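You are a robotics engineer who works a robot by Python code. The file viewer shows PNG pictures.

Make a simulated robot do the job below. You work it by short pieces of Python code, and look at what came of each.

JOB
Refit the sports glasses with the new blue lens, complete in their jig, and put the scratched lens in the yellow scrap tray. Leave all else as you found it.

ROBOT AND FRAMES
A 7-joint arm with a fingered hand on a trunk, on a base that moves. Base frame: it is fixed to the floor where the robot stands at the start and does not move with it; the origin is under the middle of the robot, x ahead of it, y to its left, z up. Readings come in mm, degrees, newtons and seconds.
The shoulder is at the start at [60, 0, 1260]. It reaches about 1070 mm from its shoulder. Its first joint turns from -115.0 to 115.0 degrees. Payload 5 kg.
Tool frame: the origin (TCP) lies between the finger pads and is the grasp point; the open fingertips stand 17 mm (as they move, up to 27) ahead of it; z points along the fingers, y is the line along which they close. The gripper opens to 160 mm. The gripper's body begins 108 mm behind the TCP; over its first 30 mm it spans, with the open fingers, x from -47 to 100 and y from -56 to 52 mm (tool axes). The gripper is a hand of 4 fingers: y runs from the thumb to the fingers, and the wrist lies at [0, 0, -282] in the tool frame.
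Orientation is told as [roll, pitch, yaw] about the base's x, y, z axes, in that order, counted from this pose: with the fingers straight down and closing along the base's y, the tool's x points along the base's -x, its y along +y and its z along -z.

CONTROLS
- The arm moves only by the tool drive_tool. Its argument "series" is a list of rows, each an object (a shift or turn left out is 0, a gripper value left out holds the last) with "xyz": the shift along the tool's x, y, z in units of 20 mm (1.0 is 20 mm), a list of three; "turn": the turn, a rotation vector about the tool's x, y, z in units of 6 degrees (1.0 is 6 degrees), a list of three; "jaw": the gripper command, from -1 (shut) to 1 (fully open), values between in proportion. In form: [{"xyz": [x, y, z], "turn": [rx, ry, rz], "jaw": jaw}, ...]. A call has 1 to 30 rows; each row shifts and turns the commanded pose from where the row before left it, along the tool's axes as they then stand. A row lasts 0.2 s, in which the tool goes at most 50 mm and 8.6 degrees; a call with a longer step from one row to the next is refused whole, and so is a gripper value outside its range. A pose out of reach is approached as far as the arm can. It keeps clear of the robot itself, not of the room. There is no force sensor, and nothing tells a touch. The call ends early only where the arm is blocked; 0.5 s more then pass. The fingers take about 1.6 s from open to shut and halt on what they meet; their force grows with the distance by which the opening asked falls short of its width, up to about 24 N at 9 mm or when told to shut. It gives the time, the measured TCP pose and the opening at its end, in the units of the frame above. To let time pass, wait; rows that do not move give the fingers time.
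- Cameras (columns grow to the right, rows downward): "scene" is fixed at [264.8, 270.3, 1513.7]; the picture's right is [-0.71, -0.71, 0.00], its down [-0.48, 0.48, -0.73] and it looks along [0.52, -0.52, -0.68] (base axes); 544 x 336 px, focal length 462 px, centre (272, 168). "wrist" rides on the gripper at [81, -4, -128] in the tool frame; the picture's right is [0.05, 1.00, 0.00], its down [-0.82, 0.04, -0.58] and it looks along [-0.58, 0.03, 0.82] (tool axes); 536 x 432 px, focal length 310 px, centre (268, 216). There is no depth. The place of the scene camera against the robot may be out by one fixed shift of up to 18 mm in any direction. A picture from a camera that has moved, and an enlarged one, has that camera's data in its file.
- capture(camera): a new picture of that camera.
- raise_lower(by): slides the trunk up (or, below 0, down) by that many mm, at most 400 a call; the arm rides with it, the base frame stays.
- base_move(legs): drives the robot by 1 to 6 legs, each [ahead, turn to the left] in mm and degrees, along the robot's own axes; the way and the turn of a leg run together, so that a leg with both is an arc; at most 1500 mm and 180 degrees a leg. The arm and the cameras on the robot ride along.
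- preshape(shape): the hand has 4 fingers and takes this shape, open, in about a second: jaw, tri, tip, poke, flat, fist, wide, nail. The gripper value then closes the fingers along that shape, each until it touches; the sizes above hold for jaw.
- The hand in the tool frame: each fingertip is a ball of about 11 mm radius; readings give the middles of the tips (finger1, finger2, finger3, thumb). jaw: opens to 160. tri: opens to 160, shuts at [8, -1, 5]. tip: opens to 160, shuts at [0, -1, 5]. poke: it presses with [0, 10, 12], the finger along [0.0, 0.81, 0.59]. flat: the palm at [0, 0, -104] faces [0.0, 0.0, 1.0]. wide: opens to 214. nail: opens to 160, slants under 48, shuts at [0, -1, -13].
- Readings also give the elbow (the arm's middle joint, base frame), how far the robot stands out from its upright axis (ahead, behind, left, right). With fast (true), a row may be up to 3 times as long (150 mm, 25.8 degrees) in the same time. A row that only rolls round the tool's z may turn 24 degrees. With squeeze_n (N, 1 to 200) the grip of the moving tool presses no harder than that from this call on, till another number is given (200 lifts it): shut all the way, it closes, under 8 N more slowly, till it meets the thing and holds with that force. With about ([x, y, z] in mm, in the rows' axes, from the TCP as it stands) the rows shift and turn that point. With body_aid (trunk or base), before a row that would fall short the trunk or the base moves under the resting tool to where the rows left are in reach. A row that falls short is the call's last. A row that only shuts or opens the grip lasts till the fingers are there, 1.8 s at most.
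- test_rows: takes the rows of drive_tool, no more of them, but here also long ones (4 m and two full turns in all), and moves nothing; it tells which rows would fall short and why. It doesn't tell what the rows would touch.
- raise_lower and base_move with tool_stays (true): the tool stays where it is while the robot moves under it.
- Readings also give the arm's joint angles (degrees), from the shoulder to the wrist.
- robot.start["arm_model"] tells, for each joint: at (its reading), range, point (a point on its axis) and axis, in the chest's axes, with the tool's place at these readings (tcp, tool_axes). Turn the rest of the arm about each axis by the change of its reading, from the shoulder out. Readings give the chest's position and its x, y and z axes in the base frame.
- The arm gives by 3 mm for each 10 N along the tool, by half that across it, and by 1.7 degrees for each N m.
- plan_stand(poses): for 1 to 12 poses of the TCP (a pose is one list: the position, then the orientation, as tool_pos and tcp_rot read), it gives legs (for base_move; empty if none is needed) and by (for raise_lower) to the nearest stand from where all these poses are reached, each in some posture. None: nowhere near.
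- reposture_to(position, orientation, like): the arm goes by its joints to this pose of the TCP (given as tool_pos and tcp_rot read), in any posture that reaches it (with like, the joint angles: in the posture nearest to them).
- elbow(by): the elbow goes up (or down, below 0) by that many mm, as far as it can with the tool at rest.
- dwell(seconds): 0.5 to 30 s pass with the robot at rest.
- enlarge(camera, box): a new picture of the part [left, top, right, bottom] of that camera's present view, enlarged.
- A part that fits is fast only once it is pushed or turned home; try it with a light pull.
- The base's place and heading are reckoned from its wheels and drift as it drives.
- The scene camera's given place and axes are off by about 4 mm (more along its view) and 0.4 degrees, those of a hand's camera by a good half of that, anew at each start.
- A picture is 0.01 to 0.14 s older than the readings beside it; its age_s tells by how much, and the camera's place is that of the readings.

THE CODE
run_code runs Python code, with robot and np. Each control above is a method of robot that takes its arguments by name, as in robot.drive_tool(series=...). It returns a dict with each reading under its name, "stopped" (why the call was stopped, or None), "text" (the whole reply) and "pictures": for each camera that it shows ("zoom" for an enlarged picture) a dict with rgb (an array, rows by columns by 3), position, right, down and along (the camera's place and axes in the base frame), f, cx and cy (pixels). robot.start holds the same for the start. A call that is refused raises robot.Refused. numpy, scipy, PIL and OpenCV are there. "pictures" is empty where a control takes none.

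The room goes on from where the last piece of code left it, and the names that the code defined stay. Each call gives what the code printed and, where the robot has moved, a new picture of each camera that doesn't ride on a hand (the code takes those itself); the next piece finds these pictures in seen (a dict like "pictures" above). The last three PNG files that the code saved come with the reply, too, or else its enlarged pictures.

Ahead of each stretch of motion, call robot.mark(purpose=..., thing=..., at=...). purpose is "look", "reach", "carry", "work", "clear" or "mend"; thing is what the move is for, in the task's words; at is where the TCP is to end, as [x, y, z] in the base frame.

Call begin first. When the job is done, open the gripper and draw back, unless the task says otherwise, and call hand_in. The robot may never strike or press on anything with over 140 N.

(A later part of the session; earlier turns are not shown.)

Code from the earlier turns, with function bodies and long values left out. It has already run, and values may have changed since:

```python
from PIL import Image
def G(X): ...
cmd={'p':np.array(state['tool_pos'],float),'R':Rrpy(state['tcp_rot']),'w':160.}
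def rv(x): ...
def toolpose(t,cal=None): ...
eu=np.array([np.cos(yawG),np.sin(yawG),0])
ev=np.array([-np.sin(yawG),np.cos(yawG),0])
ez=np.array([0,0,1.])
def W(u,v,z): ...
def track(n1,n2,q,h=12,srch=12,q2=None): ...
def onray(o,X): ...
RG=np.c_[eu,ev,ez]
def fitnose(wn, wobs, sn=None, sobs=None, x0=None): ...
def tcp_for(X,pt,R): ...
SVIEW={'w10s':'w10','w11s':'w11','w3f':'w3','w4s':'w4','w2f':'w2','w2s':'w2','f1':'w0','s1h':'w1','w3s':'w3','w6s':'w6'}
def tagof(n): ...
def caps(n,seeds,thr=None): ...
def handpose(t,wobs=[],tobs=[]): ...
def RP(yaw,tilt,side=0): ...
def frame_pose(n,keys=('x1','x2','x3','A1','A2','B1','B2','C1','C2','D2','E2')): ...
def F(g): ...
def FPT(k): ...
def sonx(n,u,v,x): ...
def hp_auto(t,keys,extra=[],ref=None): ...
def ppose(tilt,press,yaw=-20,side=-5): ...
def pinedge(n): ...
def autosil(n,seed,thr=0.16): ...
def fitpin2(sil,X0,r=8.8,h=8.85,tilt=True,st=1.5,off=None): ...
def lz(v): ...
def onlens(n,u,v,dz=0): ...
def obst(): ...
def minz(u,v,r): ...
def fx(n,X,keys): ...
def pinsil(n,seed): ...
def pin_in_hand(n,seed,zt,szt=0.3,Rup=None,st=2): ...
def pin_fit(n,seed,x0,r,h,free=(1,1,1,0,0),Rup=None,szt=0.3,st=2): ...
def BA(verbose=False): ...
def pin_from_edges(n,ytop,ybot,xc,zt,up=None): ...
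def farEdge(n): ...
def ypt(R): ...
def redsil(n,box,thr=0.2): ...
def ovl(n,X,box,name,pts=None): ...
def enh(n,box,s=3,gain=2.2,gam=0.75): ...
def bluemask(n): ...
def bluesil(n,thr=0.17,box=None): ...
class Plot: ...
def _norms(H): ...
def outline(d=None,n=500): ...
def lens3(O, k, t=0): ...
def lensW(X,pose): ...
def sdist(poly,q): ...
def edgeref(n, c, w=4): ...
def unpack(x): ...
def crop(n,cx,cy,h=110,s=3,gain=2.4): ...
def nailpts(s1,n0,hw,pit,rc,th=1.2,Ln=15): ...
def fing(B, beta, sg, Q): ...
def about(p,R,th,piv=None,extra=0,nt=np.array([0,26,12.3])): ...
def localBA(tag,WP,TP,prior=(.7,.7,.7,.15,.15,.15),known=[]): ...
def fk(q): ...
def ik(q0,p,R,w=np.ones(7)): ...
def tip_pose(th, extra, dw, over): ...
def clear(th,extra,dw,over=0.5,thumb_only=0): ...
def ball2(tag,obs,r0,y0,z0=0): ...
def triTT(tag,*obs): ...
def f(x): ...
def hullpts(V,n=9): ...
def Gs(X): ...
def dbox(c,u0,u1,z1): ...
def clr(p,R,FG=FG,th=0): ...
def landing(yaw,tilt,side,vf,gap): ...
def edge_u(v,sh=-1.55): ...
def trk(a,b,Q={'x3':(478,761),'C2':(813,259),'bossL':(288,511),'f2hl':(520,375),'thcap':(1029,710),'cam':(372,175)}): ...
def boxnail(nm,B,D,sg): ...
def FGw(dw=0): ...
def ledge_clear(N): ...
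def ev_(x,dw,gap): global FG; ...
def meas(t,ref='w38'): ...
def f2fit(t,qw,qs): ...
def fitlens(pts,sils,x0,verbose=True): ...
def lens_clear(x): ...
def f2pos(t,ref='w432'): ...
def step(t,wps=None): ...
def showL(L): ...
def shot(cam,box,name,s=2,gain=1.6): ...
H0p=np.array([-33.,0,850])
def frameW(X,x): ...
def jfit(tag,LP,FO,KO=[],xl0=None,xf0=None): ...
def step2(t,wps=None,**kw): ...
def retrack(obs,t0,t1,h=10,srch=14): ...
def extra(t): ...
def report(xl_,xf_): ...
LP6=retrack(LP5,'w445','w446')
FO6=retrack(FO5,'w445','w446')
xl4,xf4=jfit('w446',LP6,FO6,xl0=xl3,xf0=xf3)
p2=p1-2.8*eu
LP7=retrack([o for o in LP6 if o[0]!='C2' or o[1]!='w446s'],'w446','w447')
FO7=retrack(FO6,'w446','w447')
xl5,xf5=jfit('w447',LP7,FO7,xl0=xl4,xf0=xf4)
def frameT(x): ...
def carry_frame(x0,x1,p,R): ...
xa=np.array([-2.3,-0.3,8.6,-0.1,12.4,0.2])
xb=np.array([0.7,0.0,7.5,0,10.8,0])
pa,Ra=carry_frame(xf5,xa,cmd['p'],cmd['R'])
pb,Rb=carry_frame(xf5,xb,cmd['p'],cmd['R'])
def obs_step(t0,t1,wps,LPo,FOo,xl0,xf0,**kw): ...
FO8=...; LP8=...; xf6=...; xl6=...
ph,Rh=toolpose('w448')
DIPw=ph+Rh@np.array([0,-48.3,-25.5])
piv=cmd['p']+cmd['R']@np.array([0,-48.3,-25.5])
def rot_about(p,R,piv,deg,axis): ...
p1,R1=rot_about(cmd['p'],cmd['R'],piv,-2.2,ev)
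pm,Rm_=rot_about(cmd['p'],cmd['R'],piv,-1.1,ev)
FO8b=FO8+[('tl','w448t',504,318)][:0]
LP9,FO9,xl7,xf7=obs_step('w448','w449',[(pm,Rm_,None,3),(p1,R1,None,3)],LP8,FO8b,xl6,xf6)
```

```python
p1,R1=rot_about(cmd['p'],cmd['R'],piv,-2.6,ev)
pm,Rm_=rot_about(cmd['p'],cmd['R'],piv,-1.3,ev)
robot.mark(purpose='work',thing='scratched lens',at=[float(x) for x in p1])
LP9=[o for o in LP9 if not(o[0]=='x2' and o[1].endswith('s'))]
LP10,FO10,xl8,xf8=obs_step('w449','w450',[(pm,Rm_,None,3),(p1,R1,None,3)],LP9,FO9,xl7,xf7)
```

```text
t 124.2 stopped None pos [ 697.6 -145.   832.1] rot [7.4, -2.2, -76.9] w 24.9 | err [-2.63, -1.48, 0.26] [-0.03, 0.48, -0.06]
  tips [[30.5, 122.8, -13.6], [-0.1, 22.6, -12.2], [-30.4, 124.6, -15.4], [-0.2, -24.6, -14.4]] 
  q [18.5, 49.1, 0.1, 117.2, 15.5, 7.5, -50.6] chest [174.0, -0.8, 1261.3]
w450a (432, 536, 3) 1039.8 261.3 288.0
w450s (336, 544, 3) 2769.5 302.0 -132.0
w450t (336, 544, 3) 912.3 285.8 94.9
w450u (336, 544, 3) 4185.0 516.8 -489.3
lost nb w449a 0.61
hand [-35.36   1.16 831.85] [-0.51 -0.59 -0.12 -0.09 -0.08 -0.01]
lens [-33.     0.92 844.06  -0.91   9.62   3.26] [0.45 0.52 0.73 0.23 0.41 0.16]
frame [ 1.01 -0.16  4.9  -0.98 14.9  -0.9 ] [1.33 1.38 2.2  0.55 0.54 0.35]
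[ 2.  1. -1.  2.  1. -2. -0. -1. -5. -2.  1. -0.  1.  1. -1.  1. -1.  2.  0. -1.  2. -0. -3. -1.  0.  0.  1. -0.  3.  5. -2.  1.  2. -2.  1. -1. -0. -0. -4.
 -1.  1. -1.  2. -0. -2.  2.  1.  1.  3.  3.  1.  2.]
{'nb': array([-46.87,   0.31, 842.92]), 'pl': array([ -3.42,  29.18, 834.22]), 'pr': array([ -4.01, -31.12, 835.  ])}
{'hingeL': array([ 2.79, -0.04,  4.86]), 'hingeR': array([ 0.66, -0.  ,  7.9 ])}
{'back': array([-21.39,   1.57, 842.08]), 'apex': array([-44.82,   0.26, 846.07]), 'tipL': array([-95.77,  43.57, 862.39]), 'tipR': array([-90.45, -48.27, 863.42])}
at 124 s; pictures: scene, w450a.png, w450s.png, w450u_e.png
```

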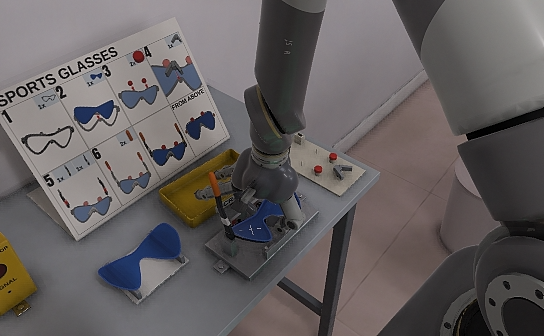

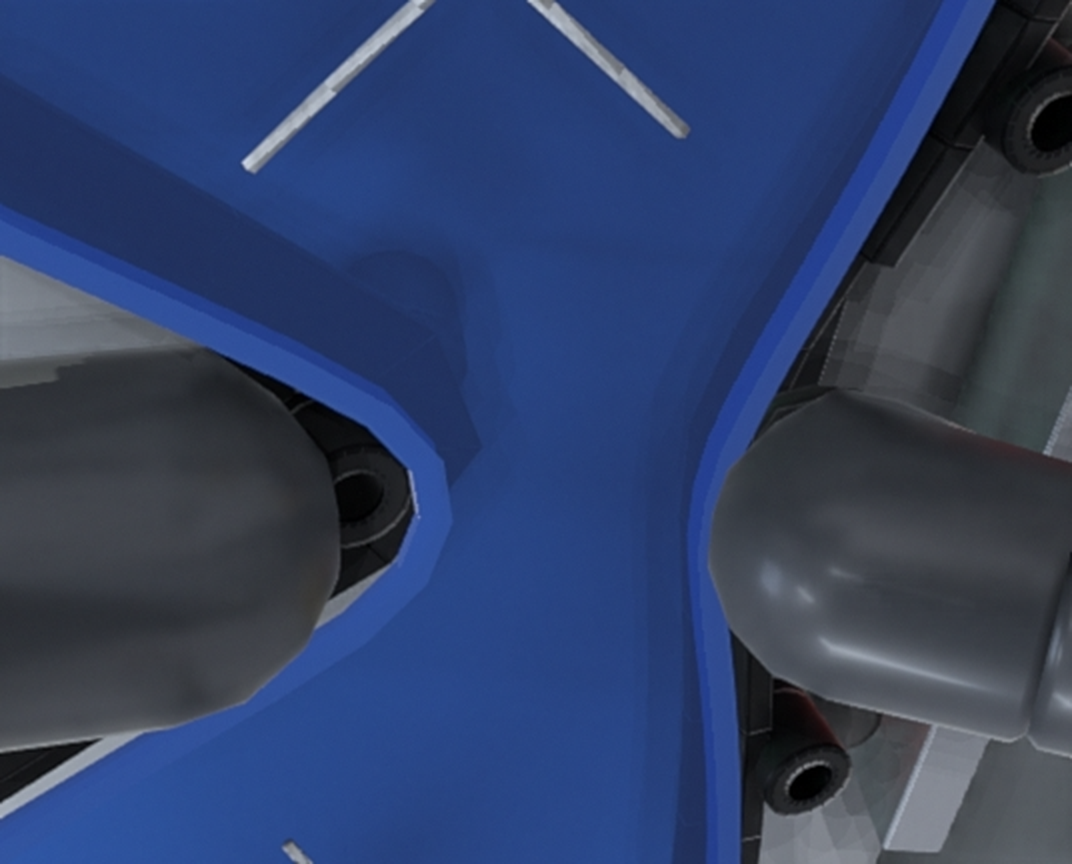

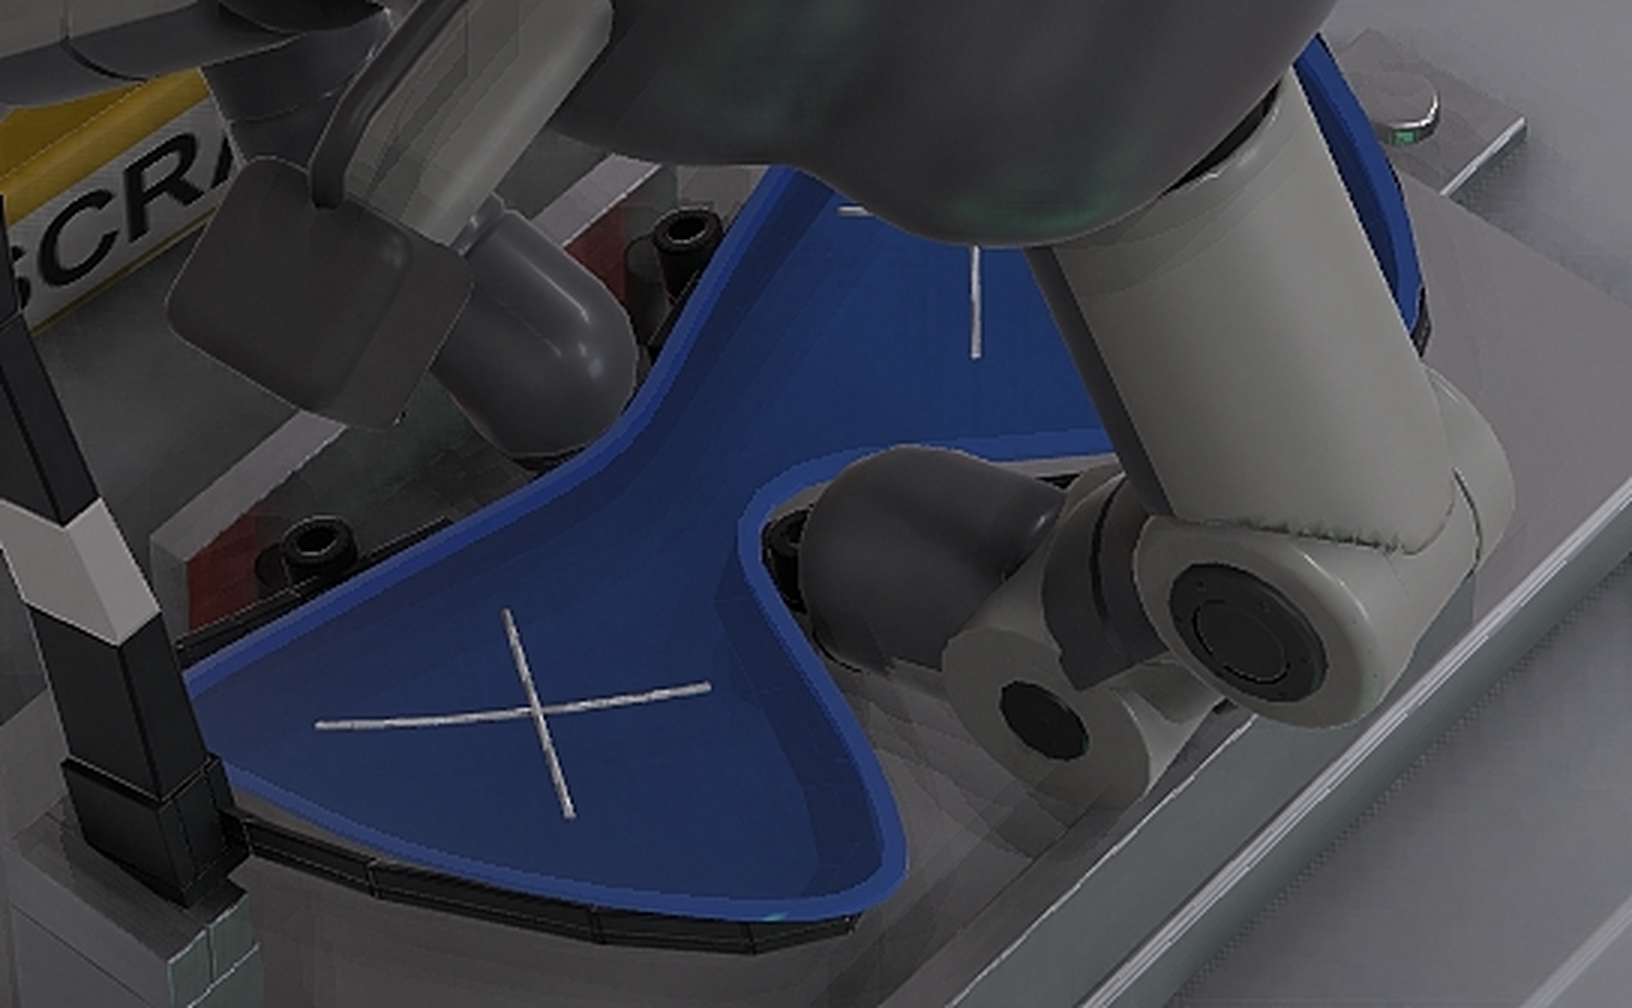

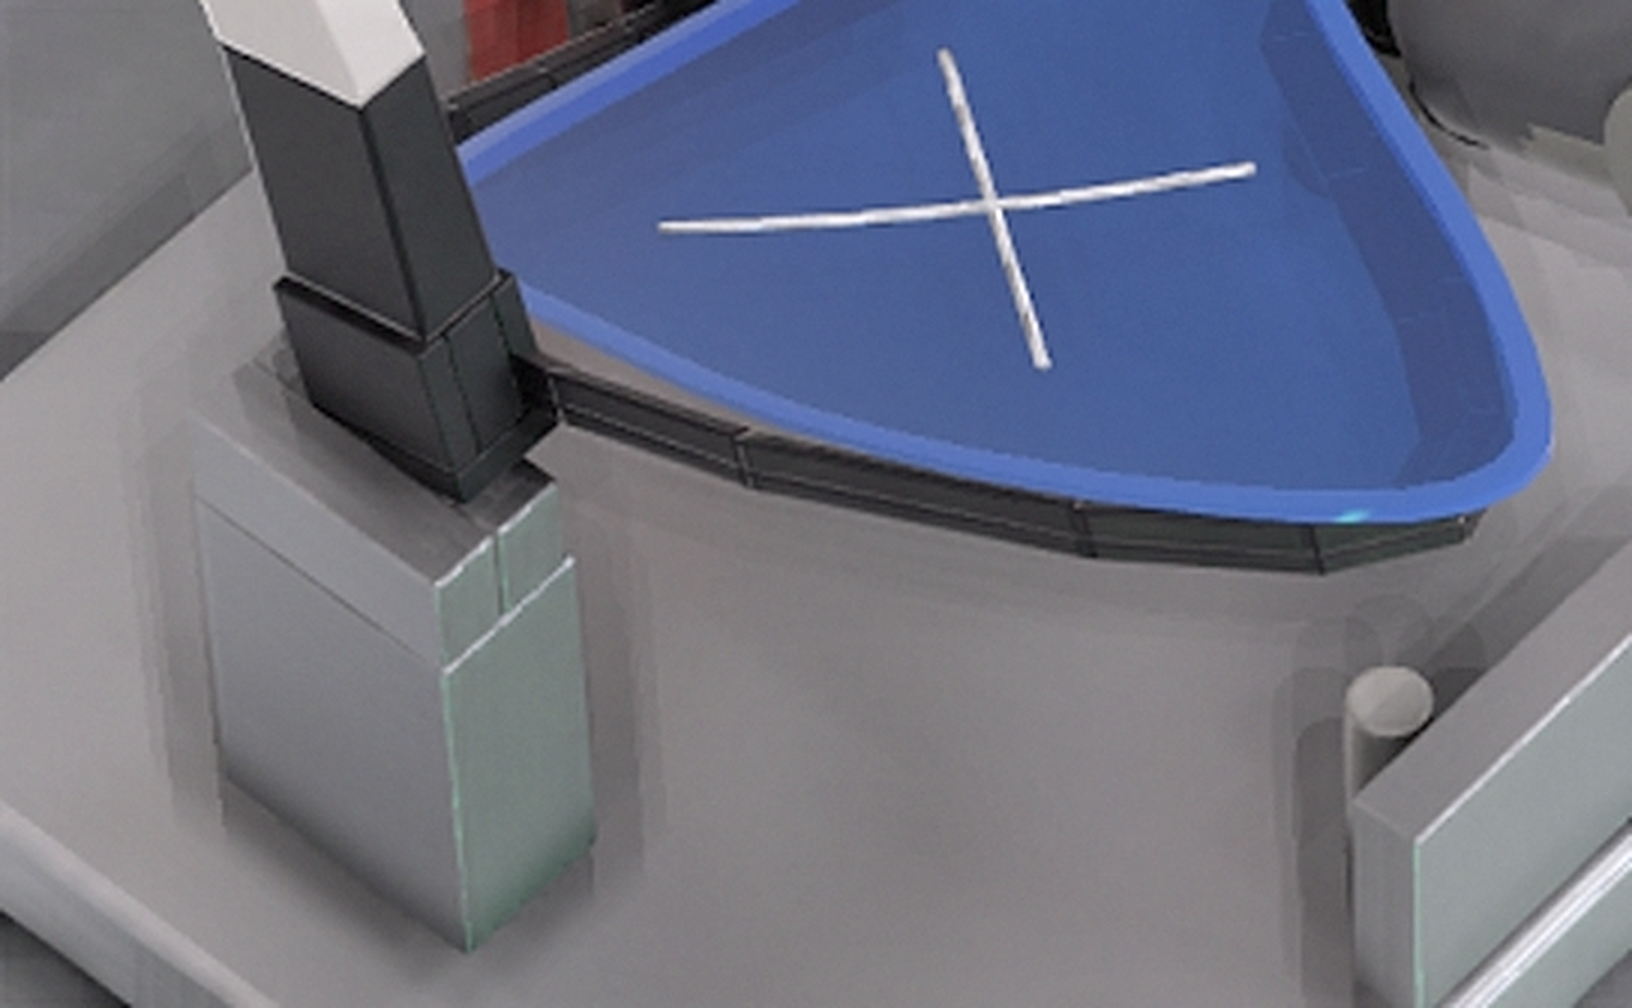

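```python
p1=cmd['p']-1.8*eu
robot.mark(purpose='reach',thing='scratched lens',at=[float(x) for x in p1])
LP11,FO11,xl9,xf9=obs_step('w450','w451',[(p1,None,19.5,3),(p1,None,None,1),(p1,None,None,1),(p1,None,None,1)],LP10,FO10,xl8,xf7,squeeze_n=4)
```

```text
t 125.4 stopped None pos [ 697.1 -145.1  831.6] rot [7.6, -2.3, -76.8] w 21.8 | err [-1.33, -1.42, -0.24] [-0.08, 0.27, 0.05]
  tips [[29.5, 113.8, -5.9], [-0.7, 18.8, -13.2], [-29.9, 108.7, -1.6], [0.0, -24.1, -14.0]] 
  q [18.9, 49.1, 0.3, 117.4, 15.5, 7.1, -50.7] chest [174.5, -0.7, 1261.3]
w451a (432, 536, 3) 1039.8 261.3 288.0
w451s (336, 544, 3) 2769.5 302.0 -132.0
w451t (336, 544, 3) 912.3 285.8 94.9
w451u (336, 544, 3) 4185.0 516.8 -489.3
lost nb w450s 0.52
hand [-35.79   1.   831.82] [ 0.23 -0.66  0.1   0.03  0.01  0.1 ]
lens [-37.08  -0.52 844.53  -1.56   8.29   2.92] [0.48 0.58 0.79 0.3  0.6  0.2 ]
frame [-1.5   1.16  7.88 -0.09 13.93 -0.03] [29422.17    92.74 42486.75   347.47 85053.09   406.1 ]
[ 2.  5.  0.  2. -3. -2.  0.  0. -5. -2.  2. -1.  4. -1.  3.  3.  1.  3.  4. -2.  5. -0. -1. -3.  0.  1.  6.  2.  2.  5. -2. -2.  6. -2.  1. -2.  0. -0. -5.
 -5. -5. 12.  1.  0.  0.  0.  1. -0.  1.  1.]
{'nb': array([-49.18,   1.65, 845.65]), 'pl': array([ -5.98,  31.22, 838.19]), 'pr': array([ -5.78, -29.08, 837.92])}
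{'hingeL': array([-0.81,  1.17,  9.14]), 'hingeR': array([-0.88,  1.17,  9.39])}
{'back': array([-25.42,   0.05, 842.82]), 'apex': array([-48.94,  -1.11, 846.27]), 'tipL': array([-100.05,   42.62,  860.91]), 'tipR': array([-95.2 , -49.23, 863.06])}
at 125 s; pictures: scene, w451a.png, w451s.png, w451u_e.png
```

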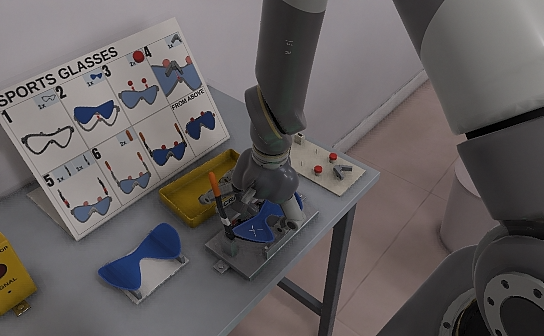

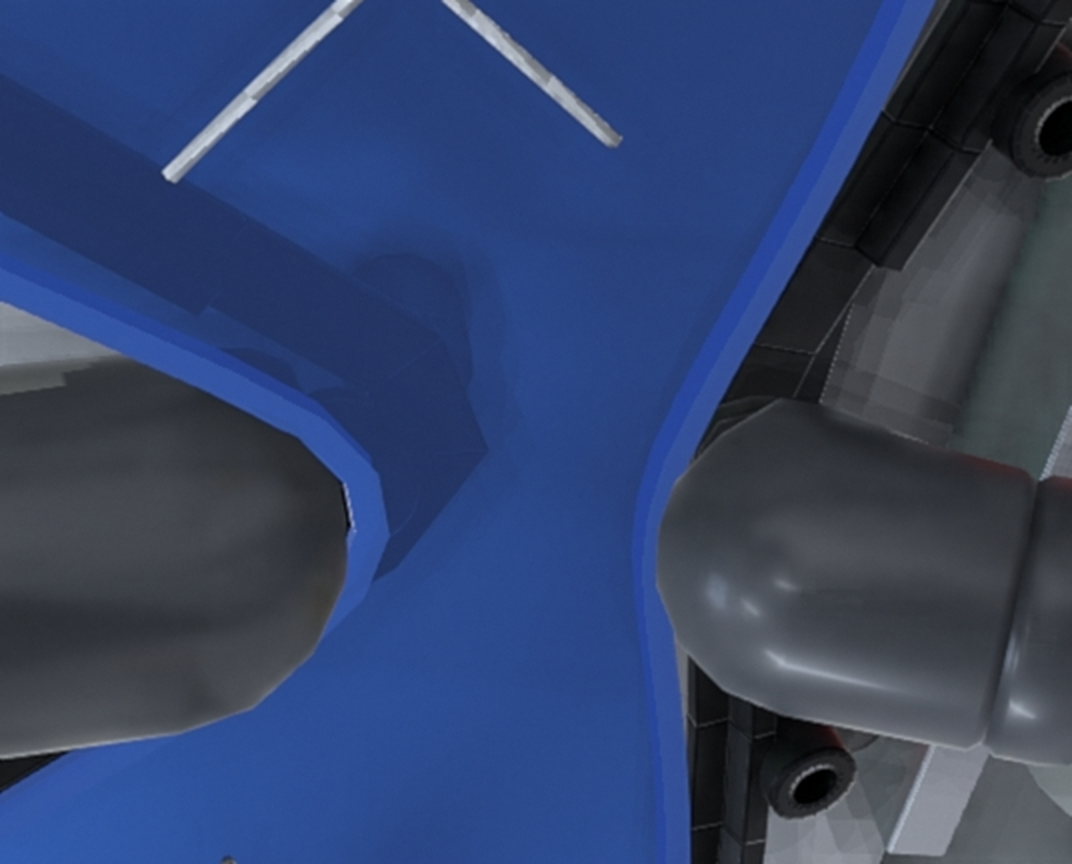

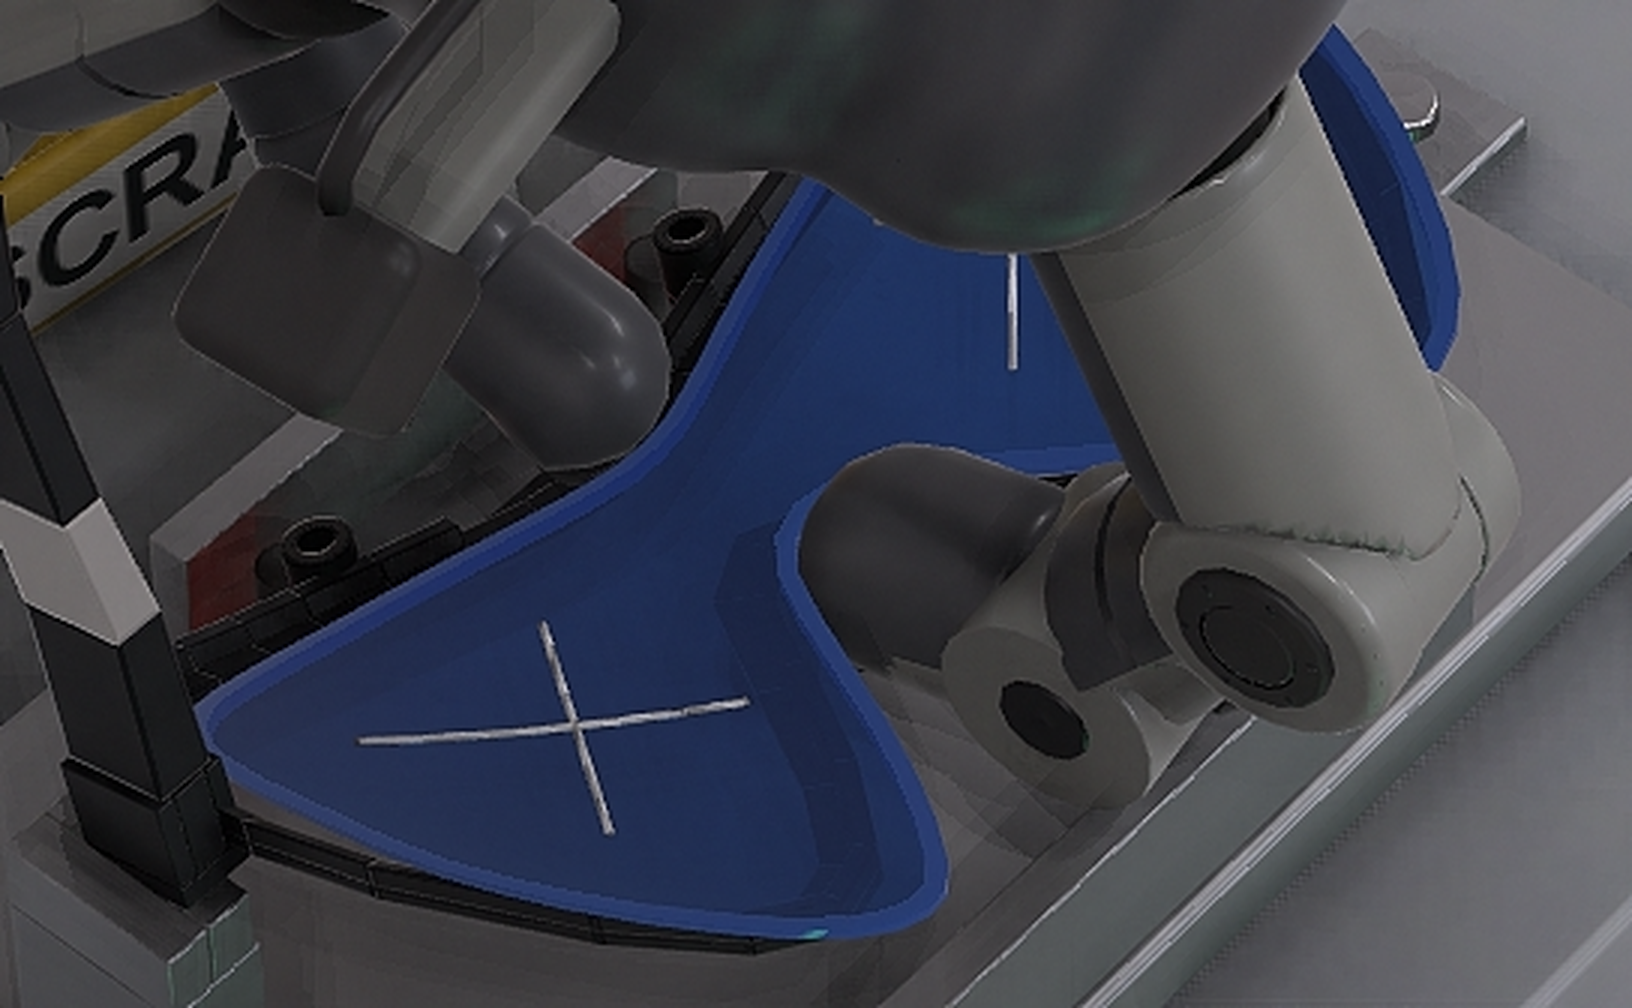

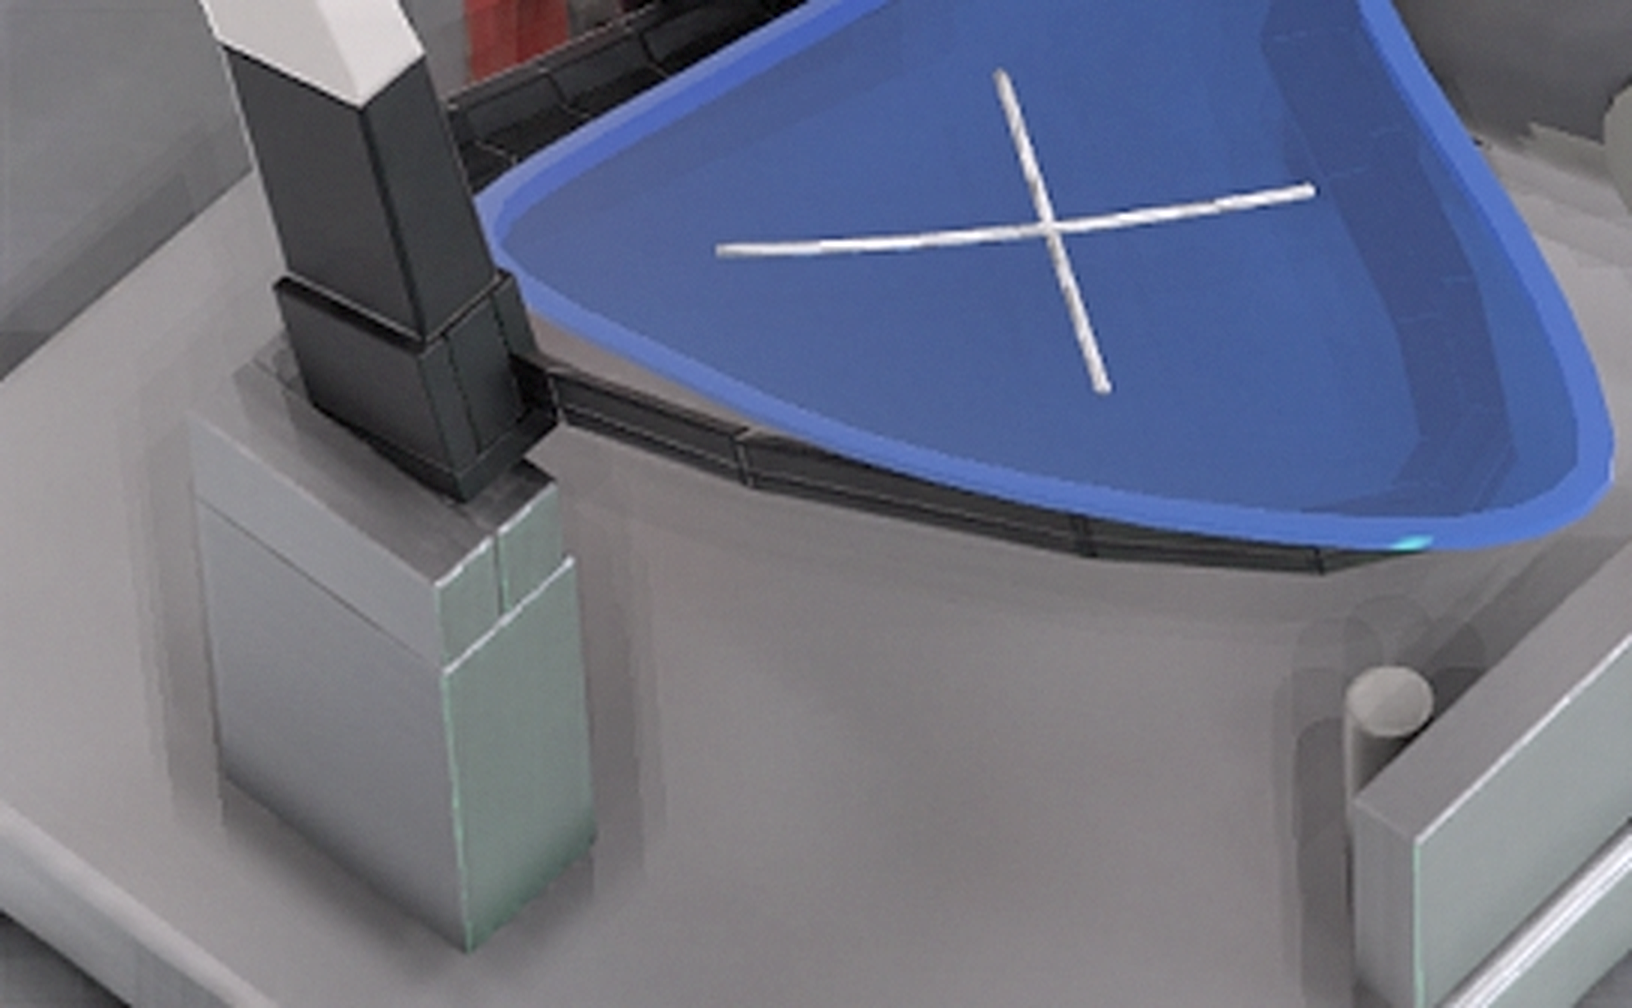

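```python
p1=cmd['p']-2.0*eu+0.3*ez; p2=p1+3*ez-1*eu
robot.mark(purpose='carry',thing='scratched lens',at=[float(x) for x in p2])
step2('w452',[(p1,None,None,2.1),(p2,None,None,1.6),(p2,None,None,1)])
extra('w452')
LP12=retrack(LP11,'w451','w452')
for t in ('w452',):
    for q in ((320,541),(686,228),(160,797),(755,937),(118,640)):
        print(q,track('w451s',t+'s',q,h=9,srch=14))
    for q in ((614,143),(170,180),(657,540),(340,520)):
        print('wrist',q,track('w451a',t+'a',q,h=22,srch=20))
for n in ('w452a.png','w452s.png','w452u_e.png'): Image.open(n).copy().save(n)
```

```text
t 126.7 stopped None pos [ 693.5 -144.9  835.6] rot [7.6, -2.2, -76.8] w 17.4 | err [-1.94, -0.96, 0.46] [0.02, 0.29, 0.05]
  tips [[29.8, 112.6, -6.2], [0.4, 17.6, -11.0], [-29.9, 114.0, -5.7], [0.0, -22.4, -14.1]] 
  q [19.1, 48.4, 0.5, 118.2, 15.3, 7.0, -50.7] chest [173.4, -1.0, 1259.1]
w452a (432, 536, 3) 1039.8 261.3 288.0
w452s (336, 544, 3) 2769.5 302.0 -132.0
w452t (336, 544, 3) 912.3 285.8 94.9
w452u (336, 544, 3) 4185.0 516.8 -489.3
(320, 541) (array([2.25, 5.75]), 0.83)
(686, 228) (array([2.25, 5.25]), 0.88)
(160, 797) (array([-9.75, -9.5 ]), 0.73)
(755, 937) (array([-0.5, -6. ]), 0.41)
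(118, 640) (array([-14. , -13.5]), 0.9)
wrist (614, 143) (array([6.  , 2.75]), 0.98)
wrist (170, 180) (array([13.5, 20. ]), 0.98)
wrist (657, 540) (array([-4. , -7.5]), 0.85)
wrist (340, 520) (array([15.25,  6.75]), 0.77)
at 127 s; pictures: scene, w452a.png, w452s.png, w452u_e.png
```

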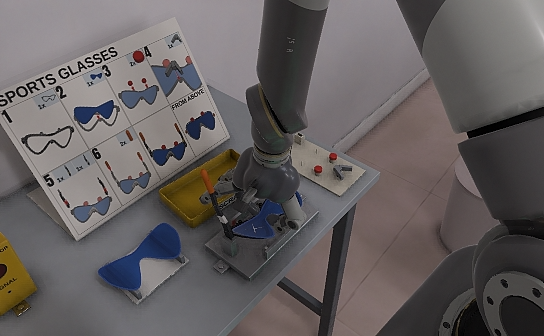

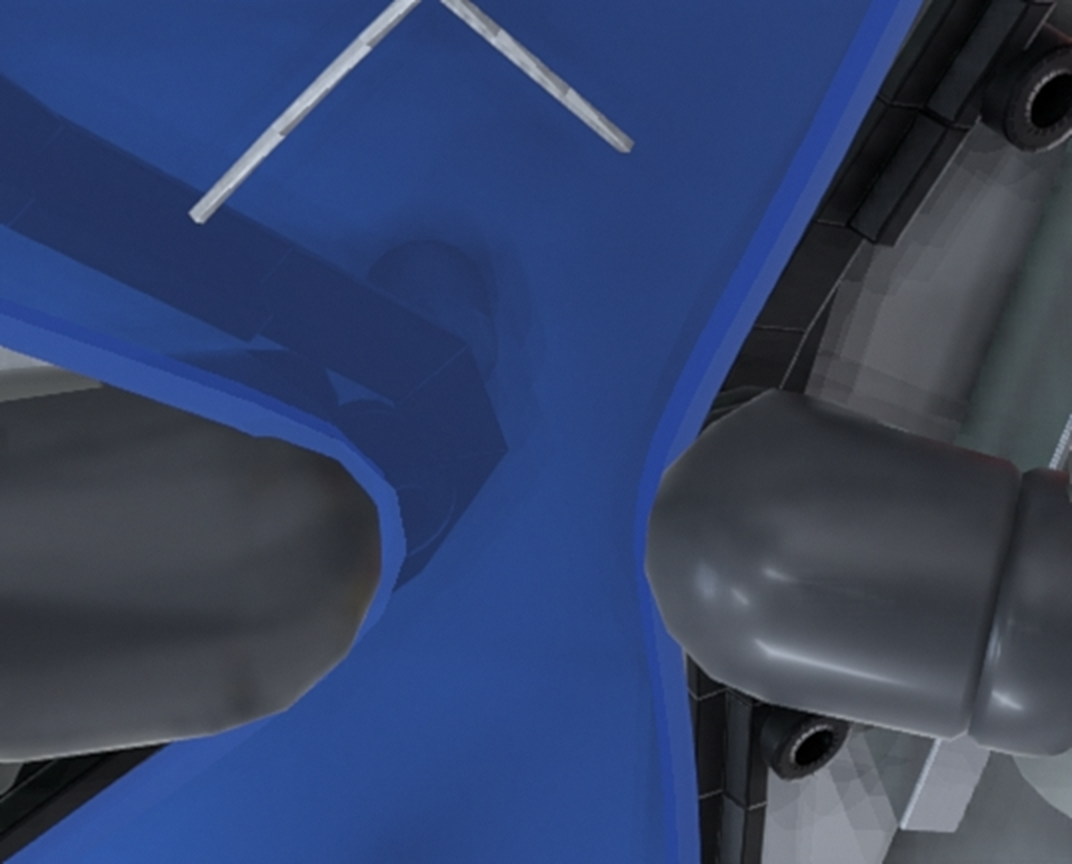

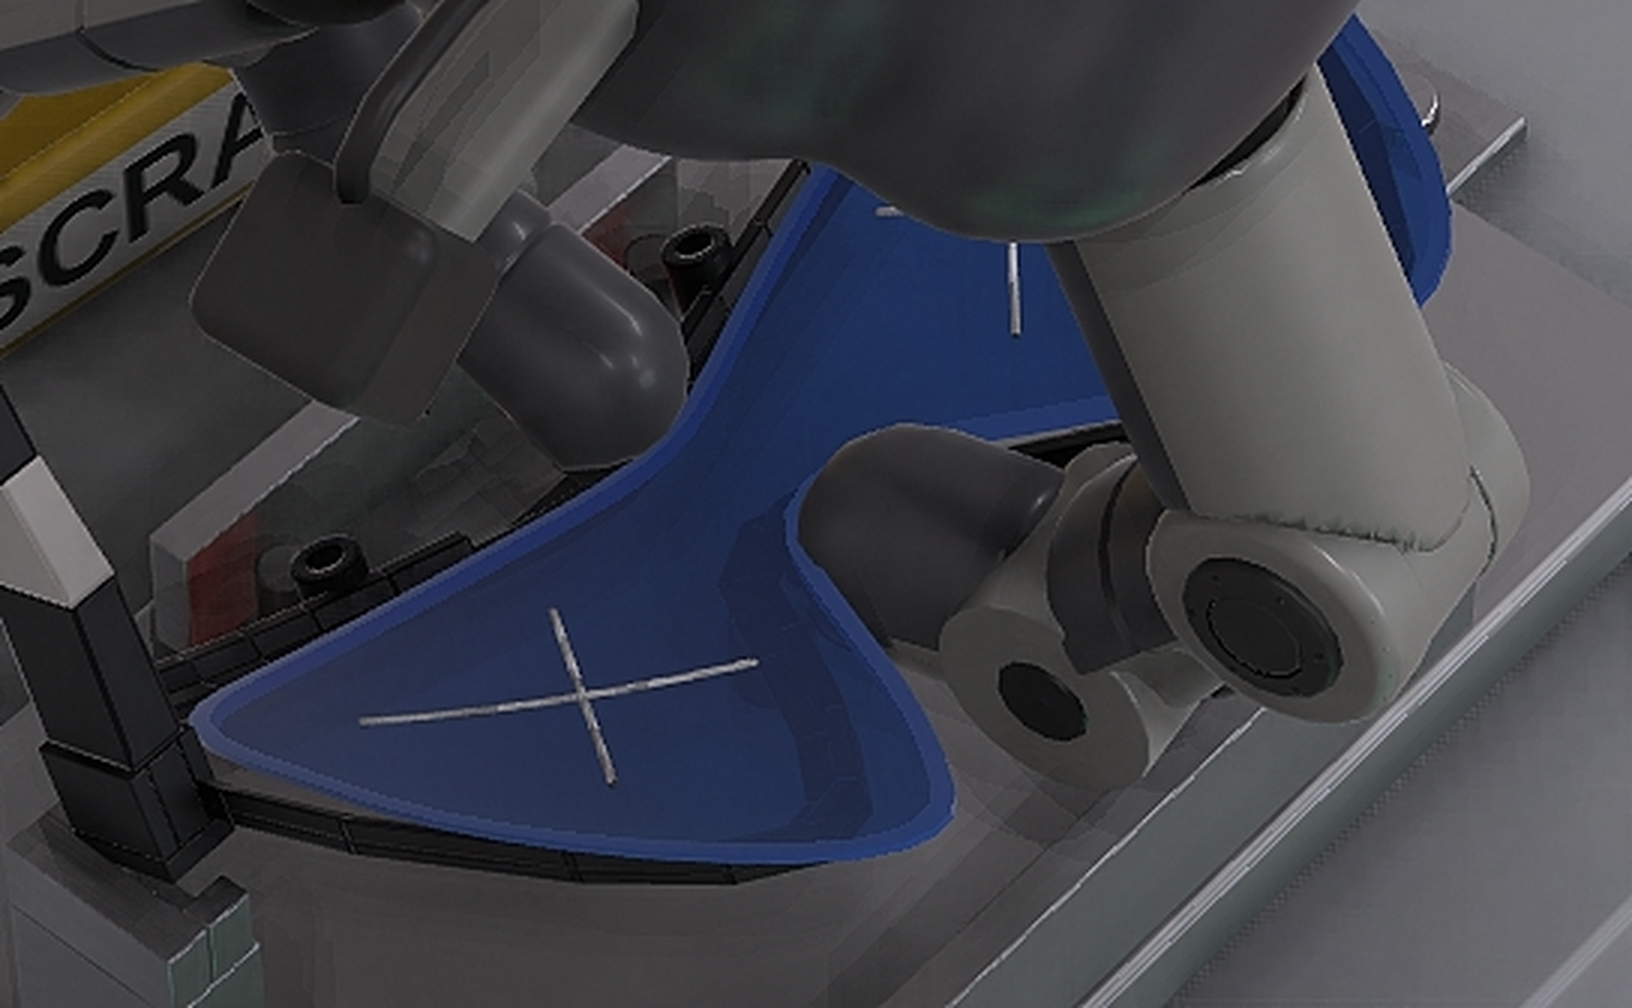

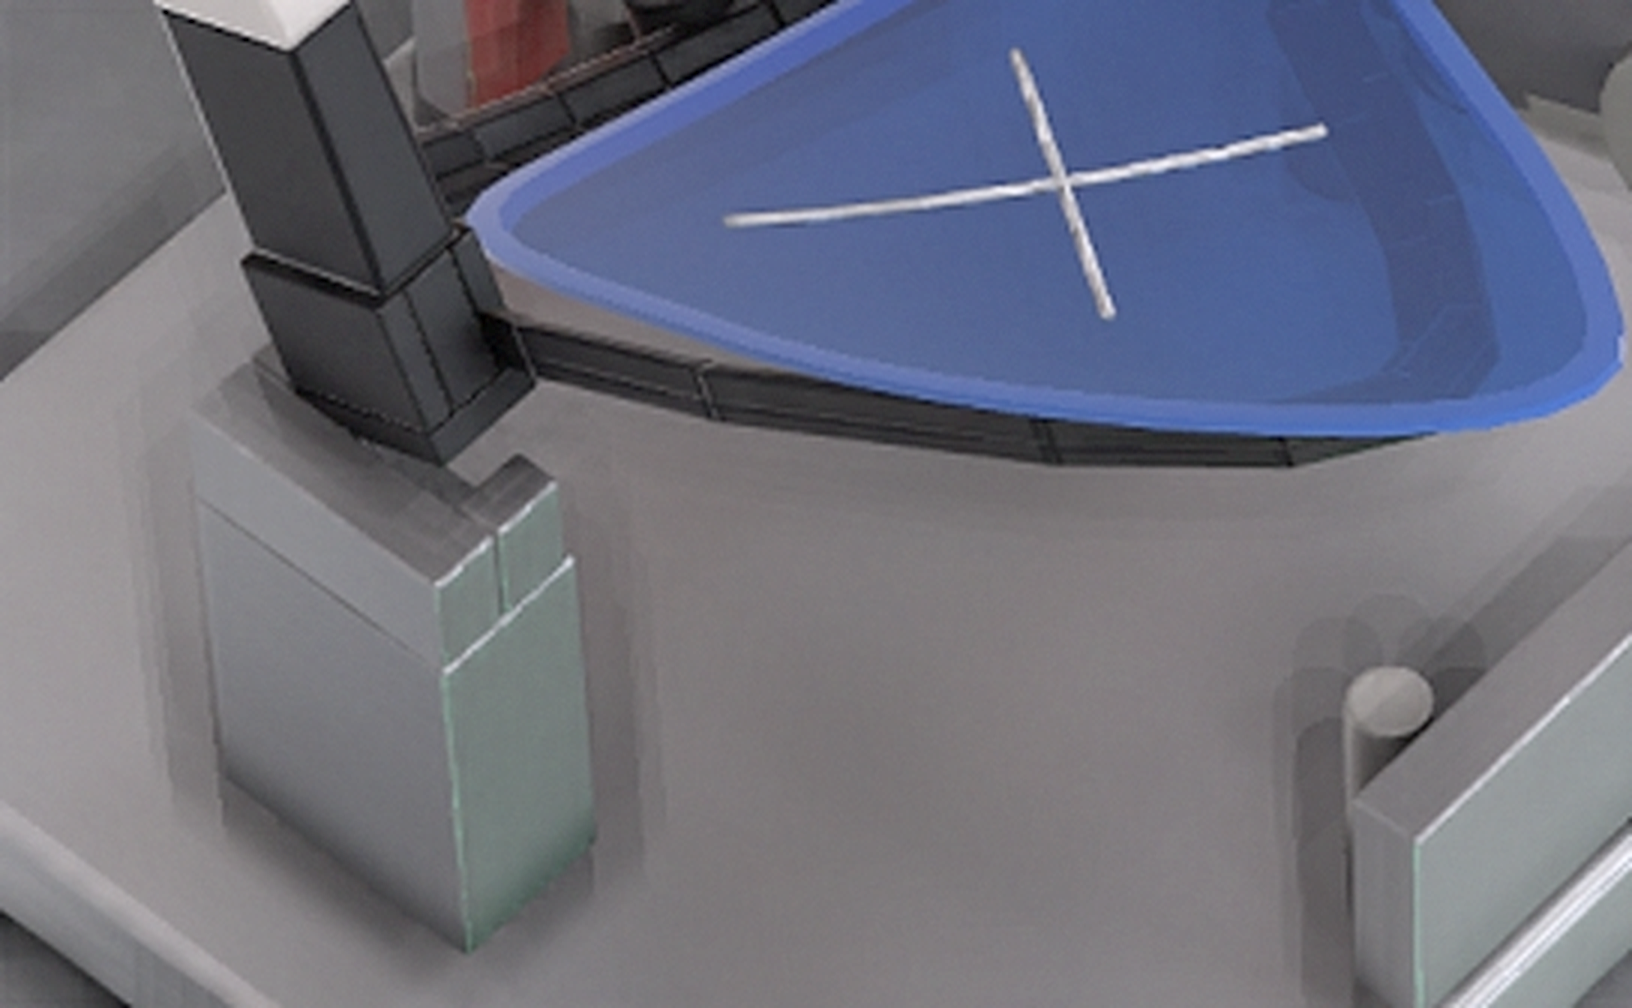

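```python
b=robot.capture(camera='wrist')['pictures']['wrist']['rgb']
Image.fromarray(np.clip((b/255*1.6)**0.8*255,0,255).astype(np.uint8)).resize((1072,864),Image.LANCZOS).save('B.png')
shot('scene',(255,212,295,237),'w452v',3,gain=2.6); SVIEW['w452v']='w452'
for n in ('w452t_e.png','B.png','w452v_e.png'): Image.open(n).copy().save(n)
```

```text
w452v (336, 544, 3) 6203.6 231.7 -591.4
at 127 s; pictures: w452t_e.png, B.png, w452v_e.png
```

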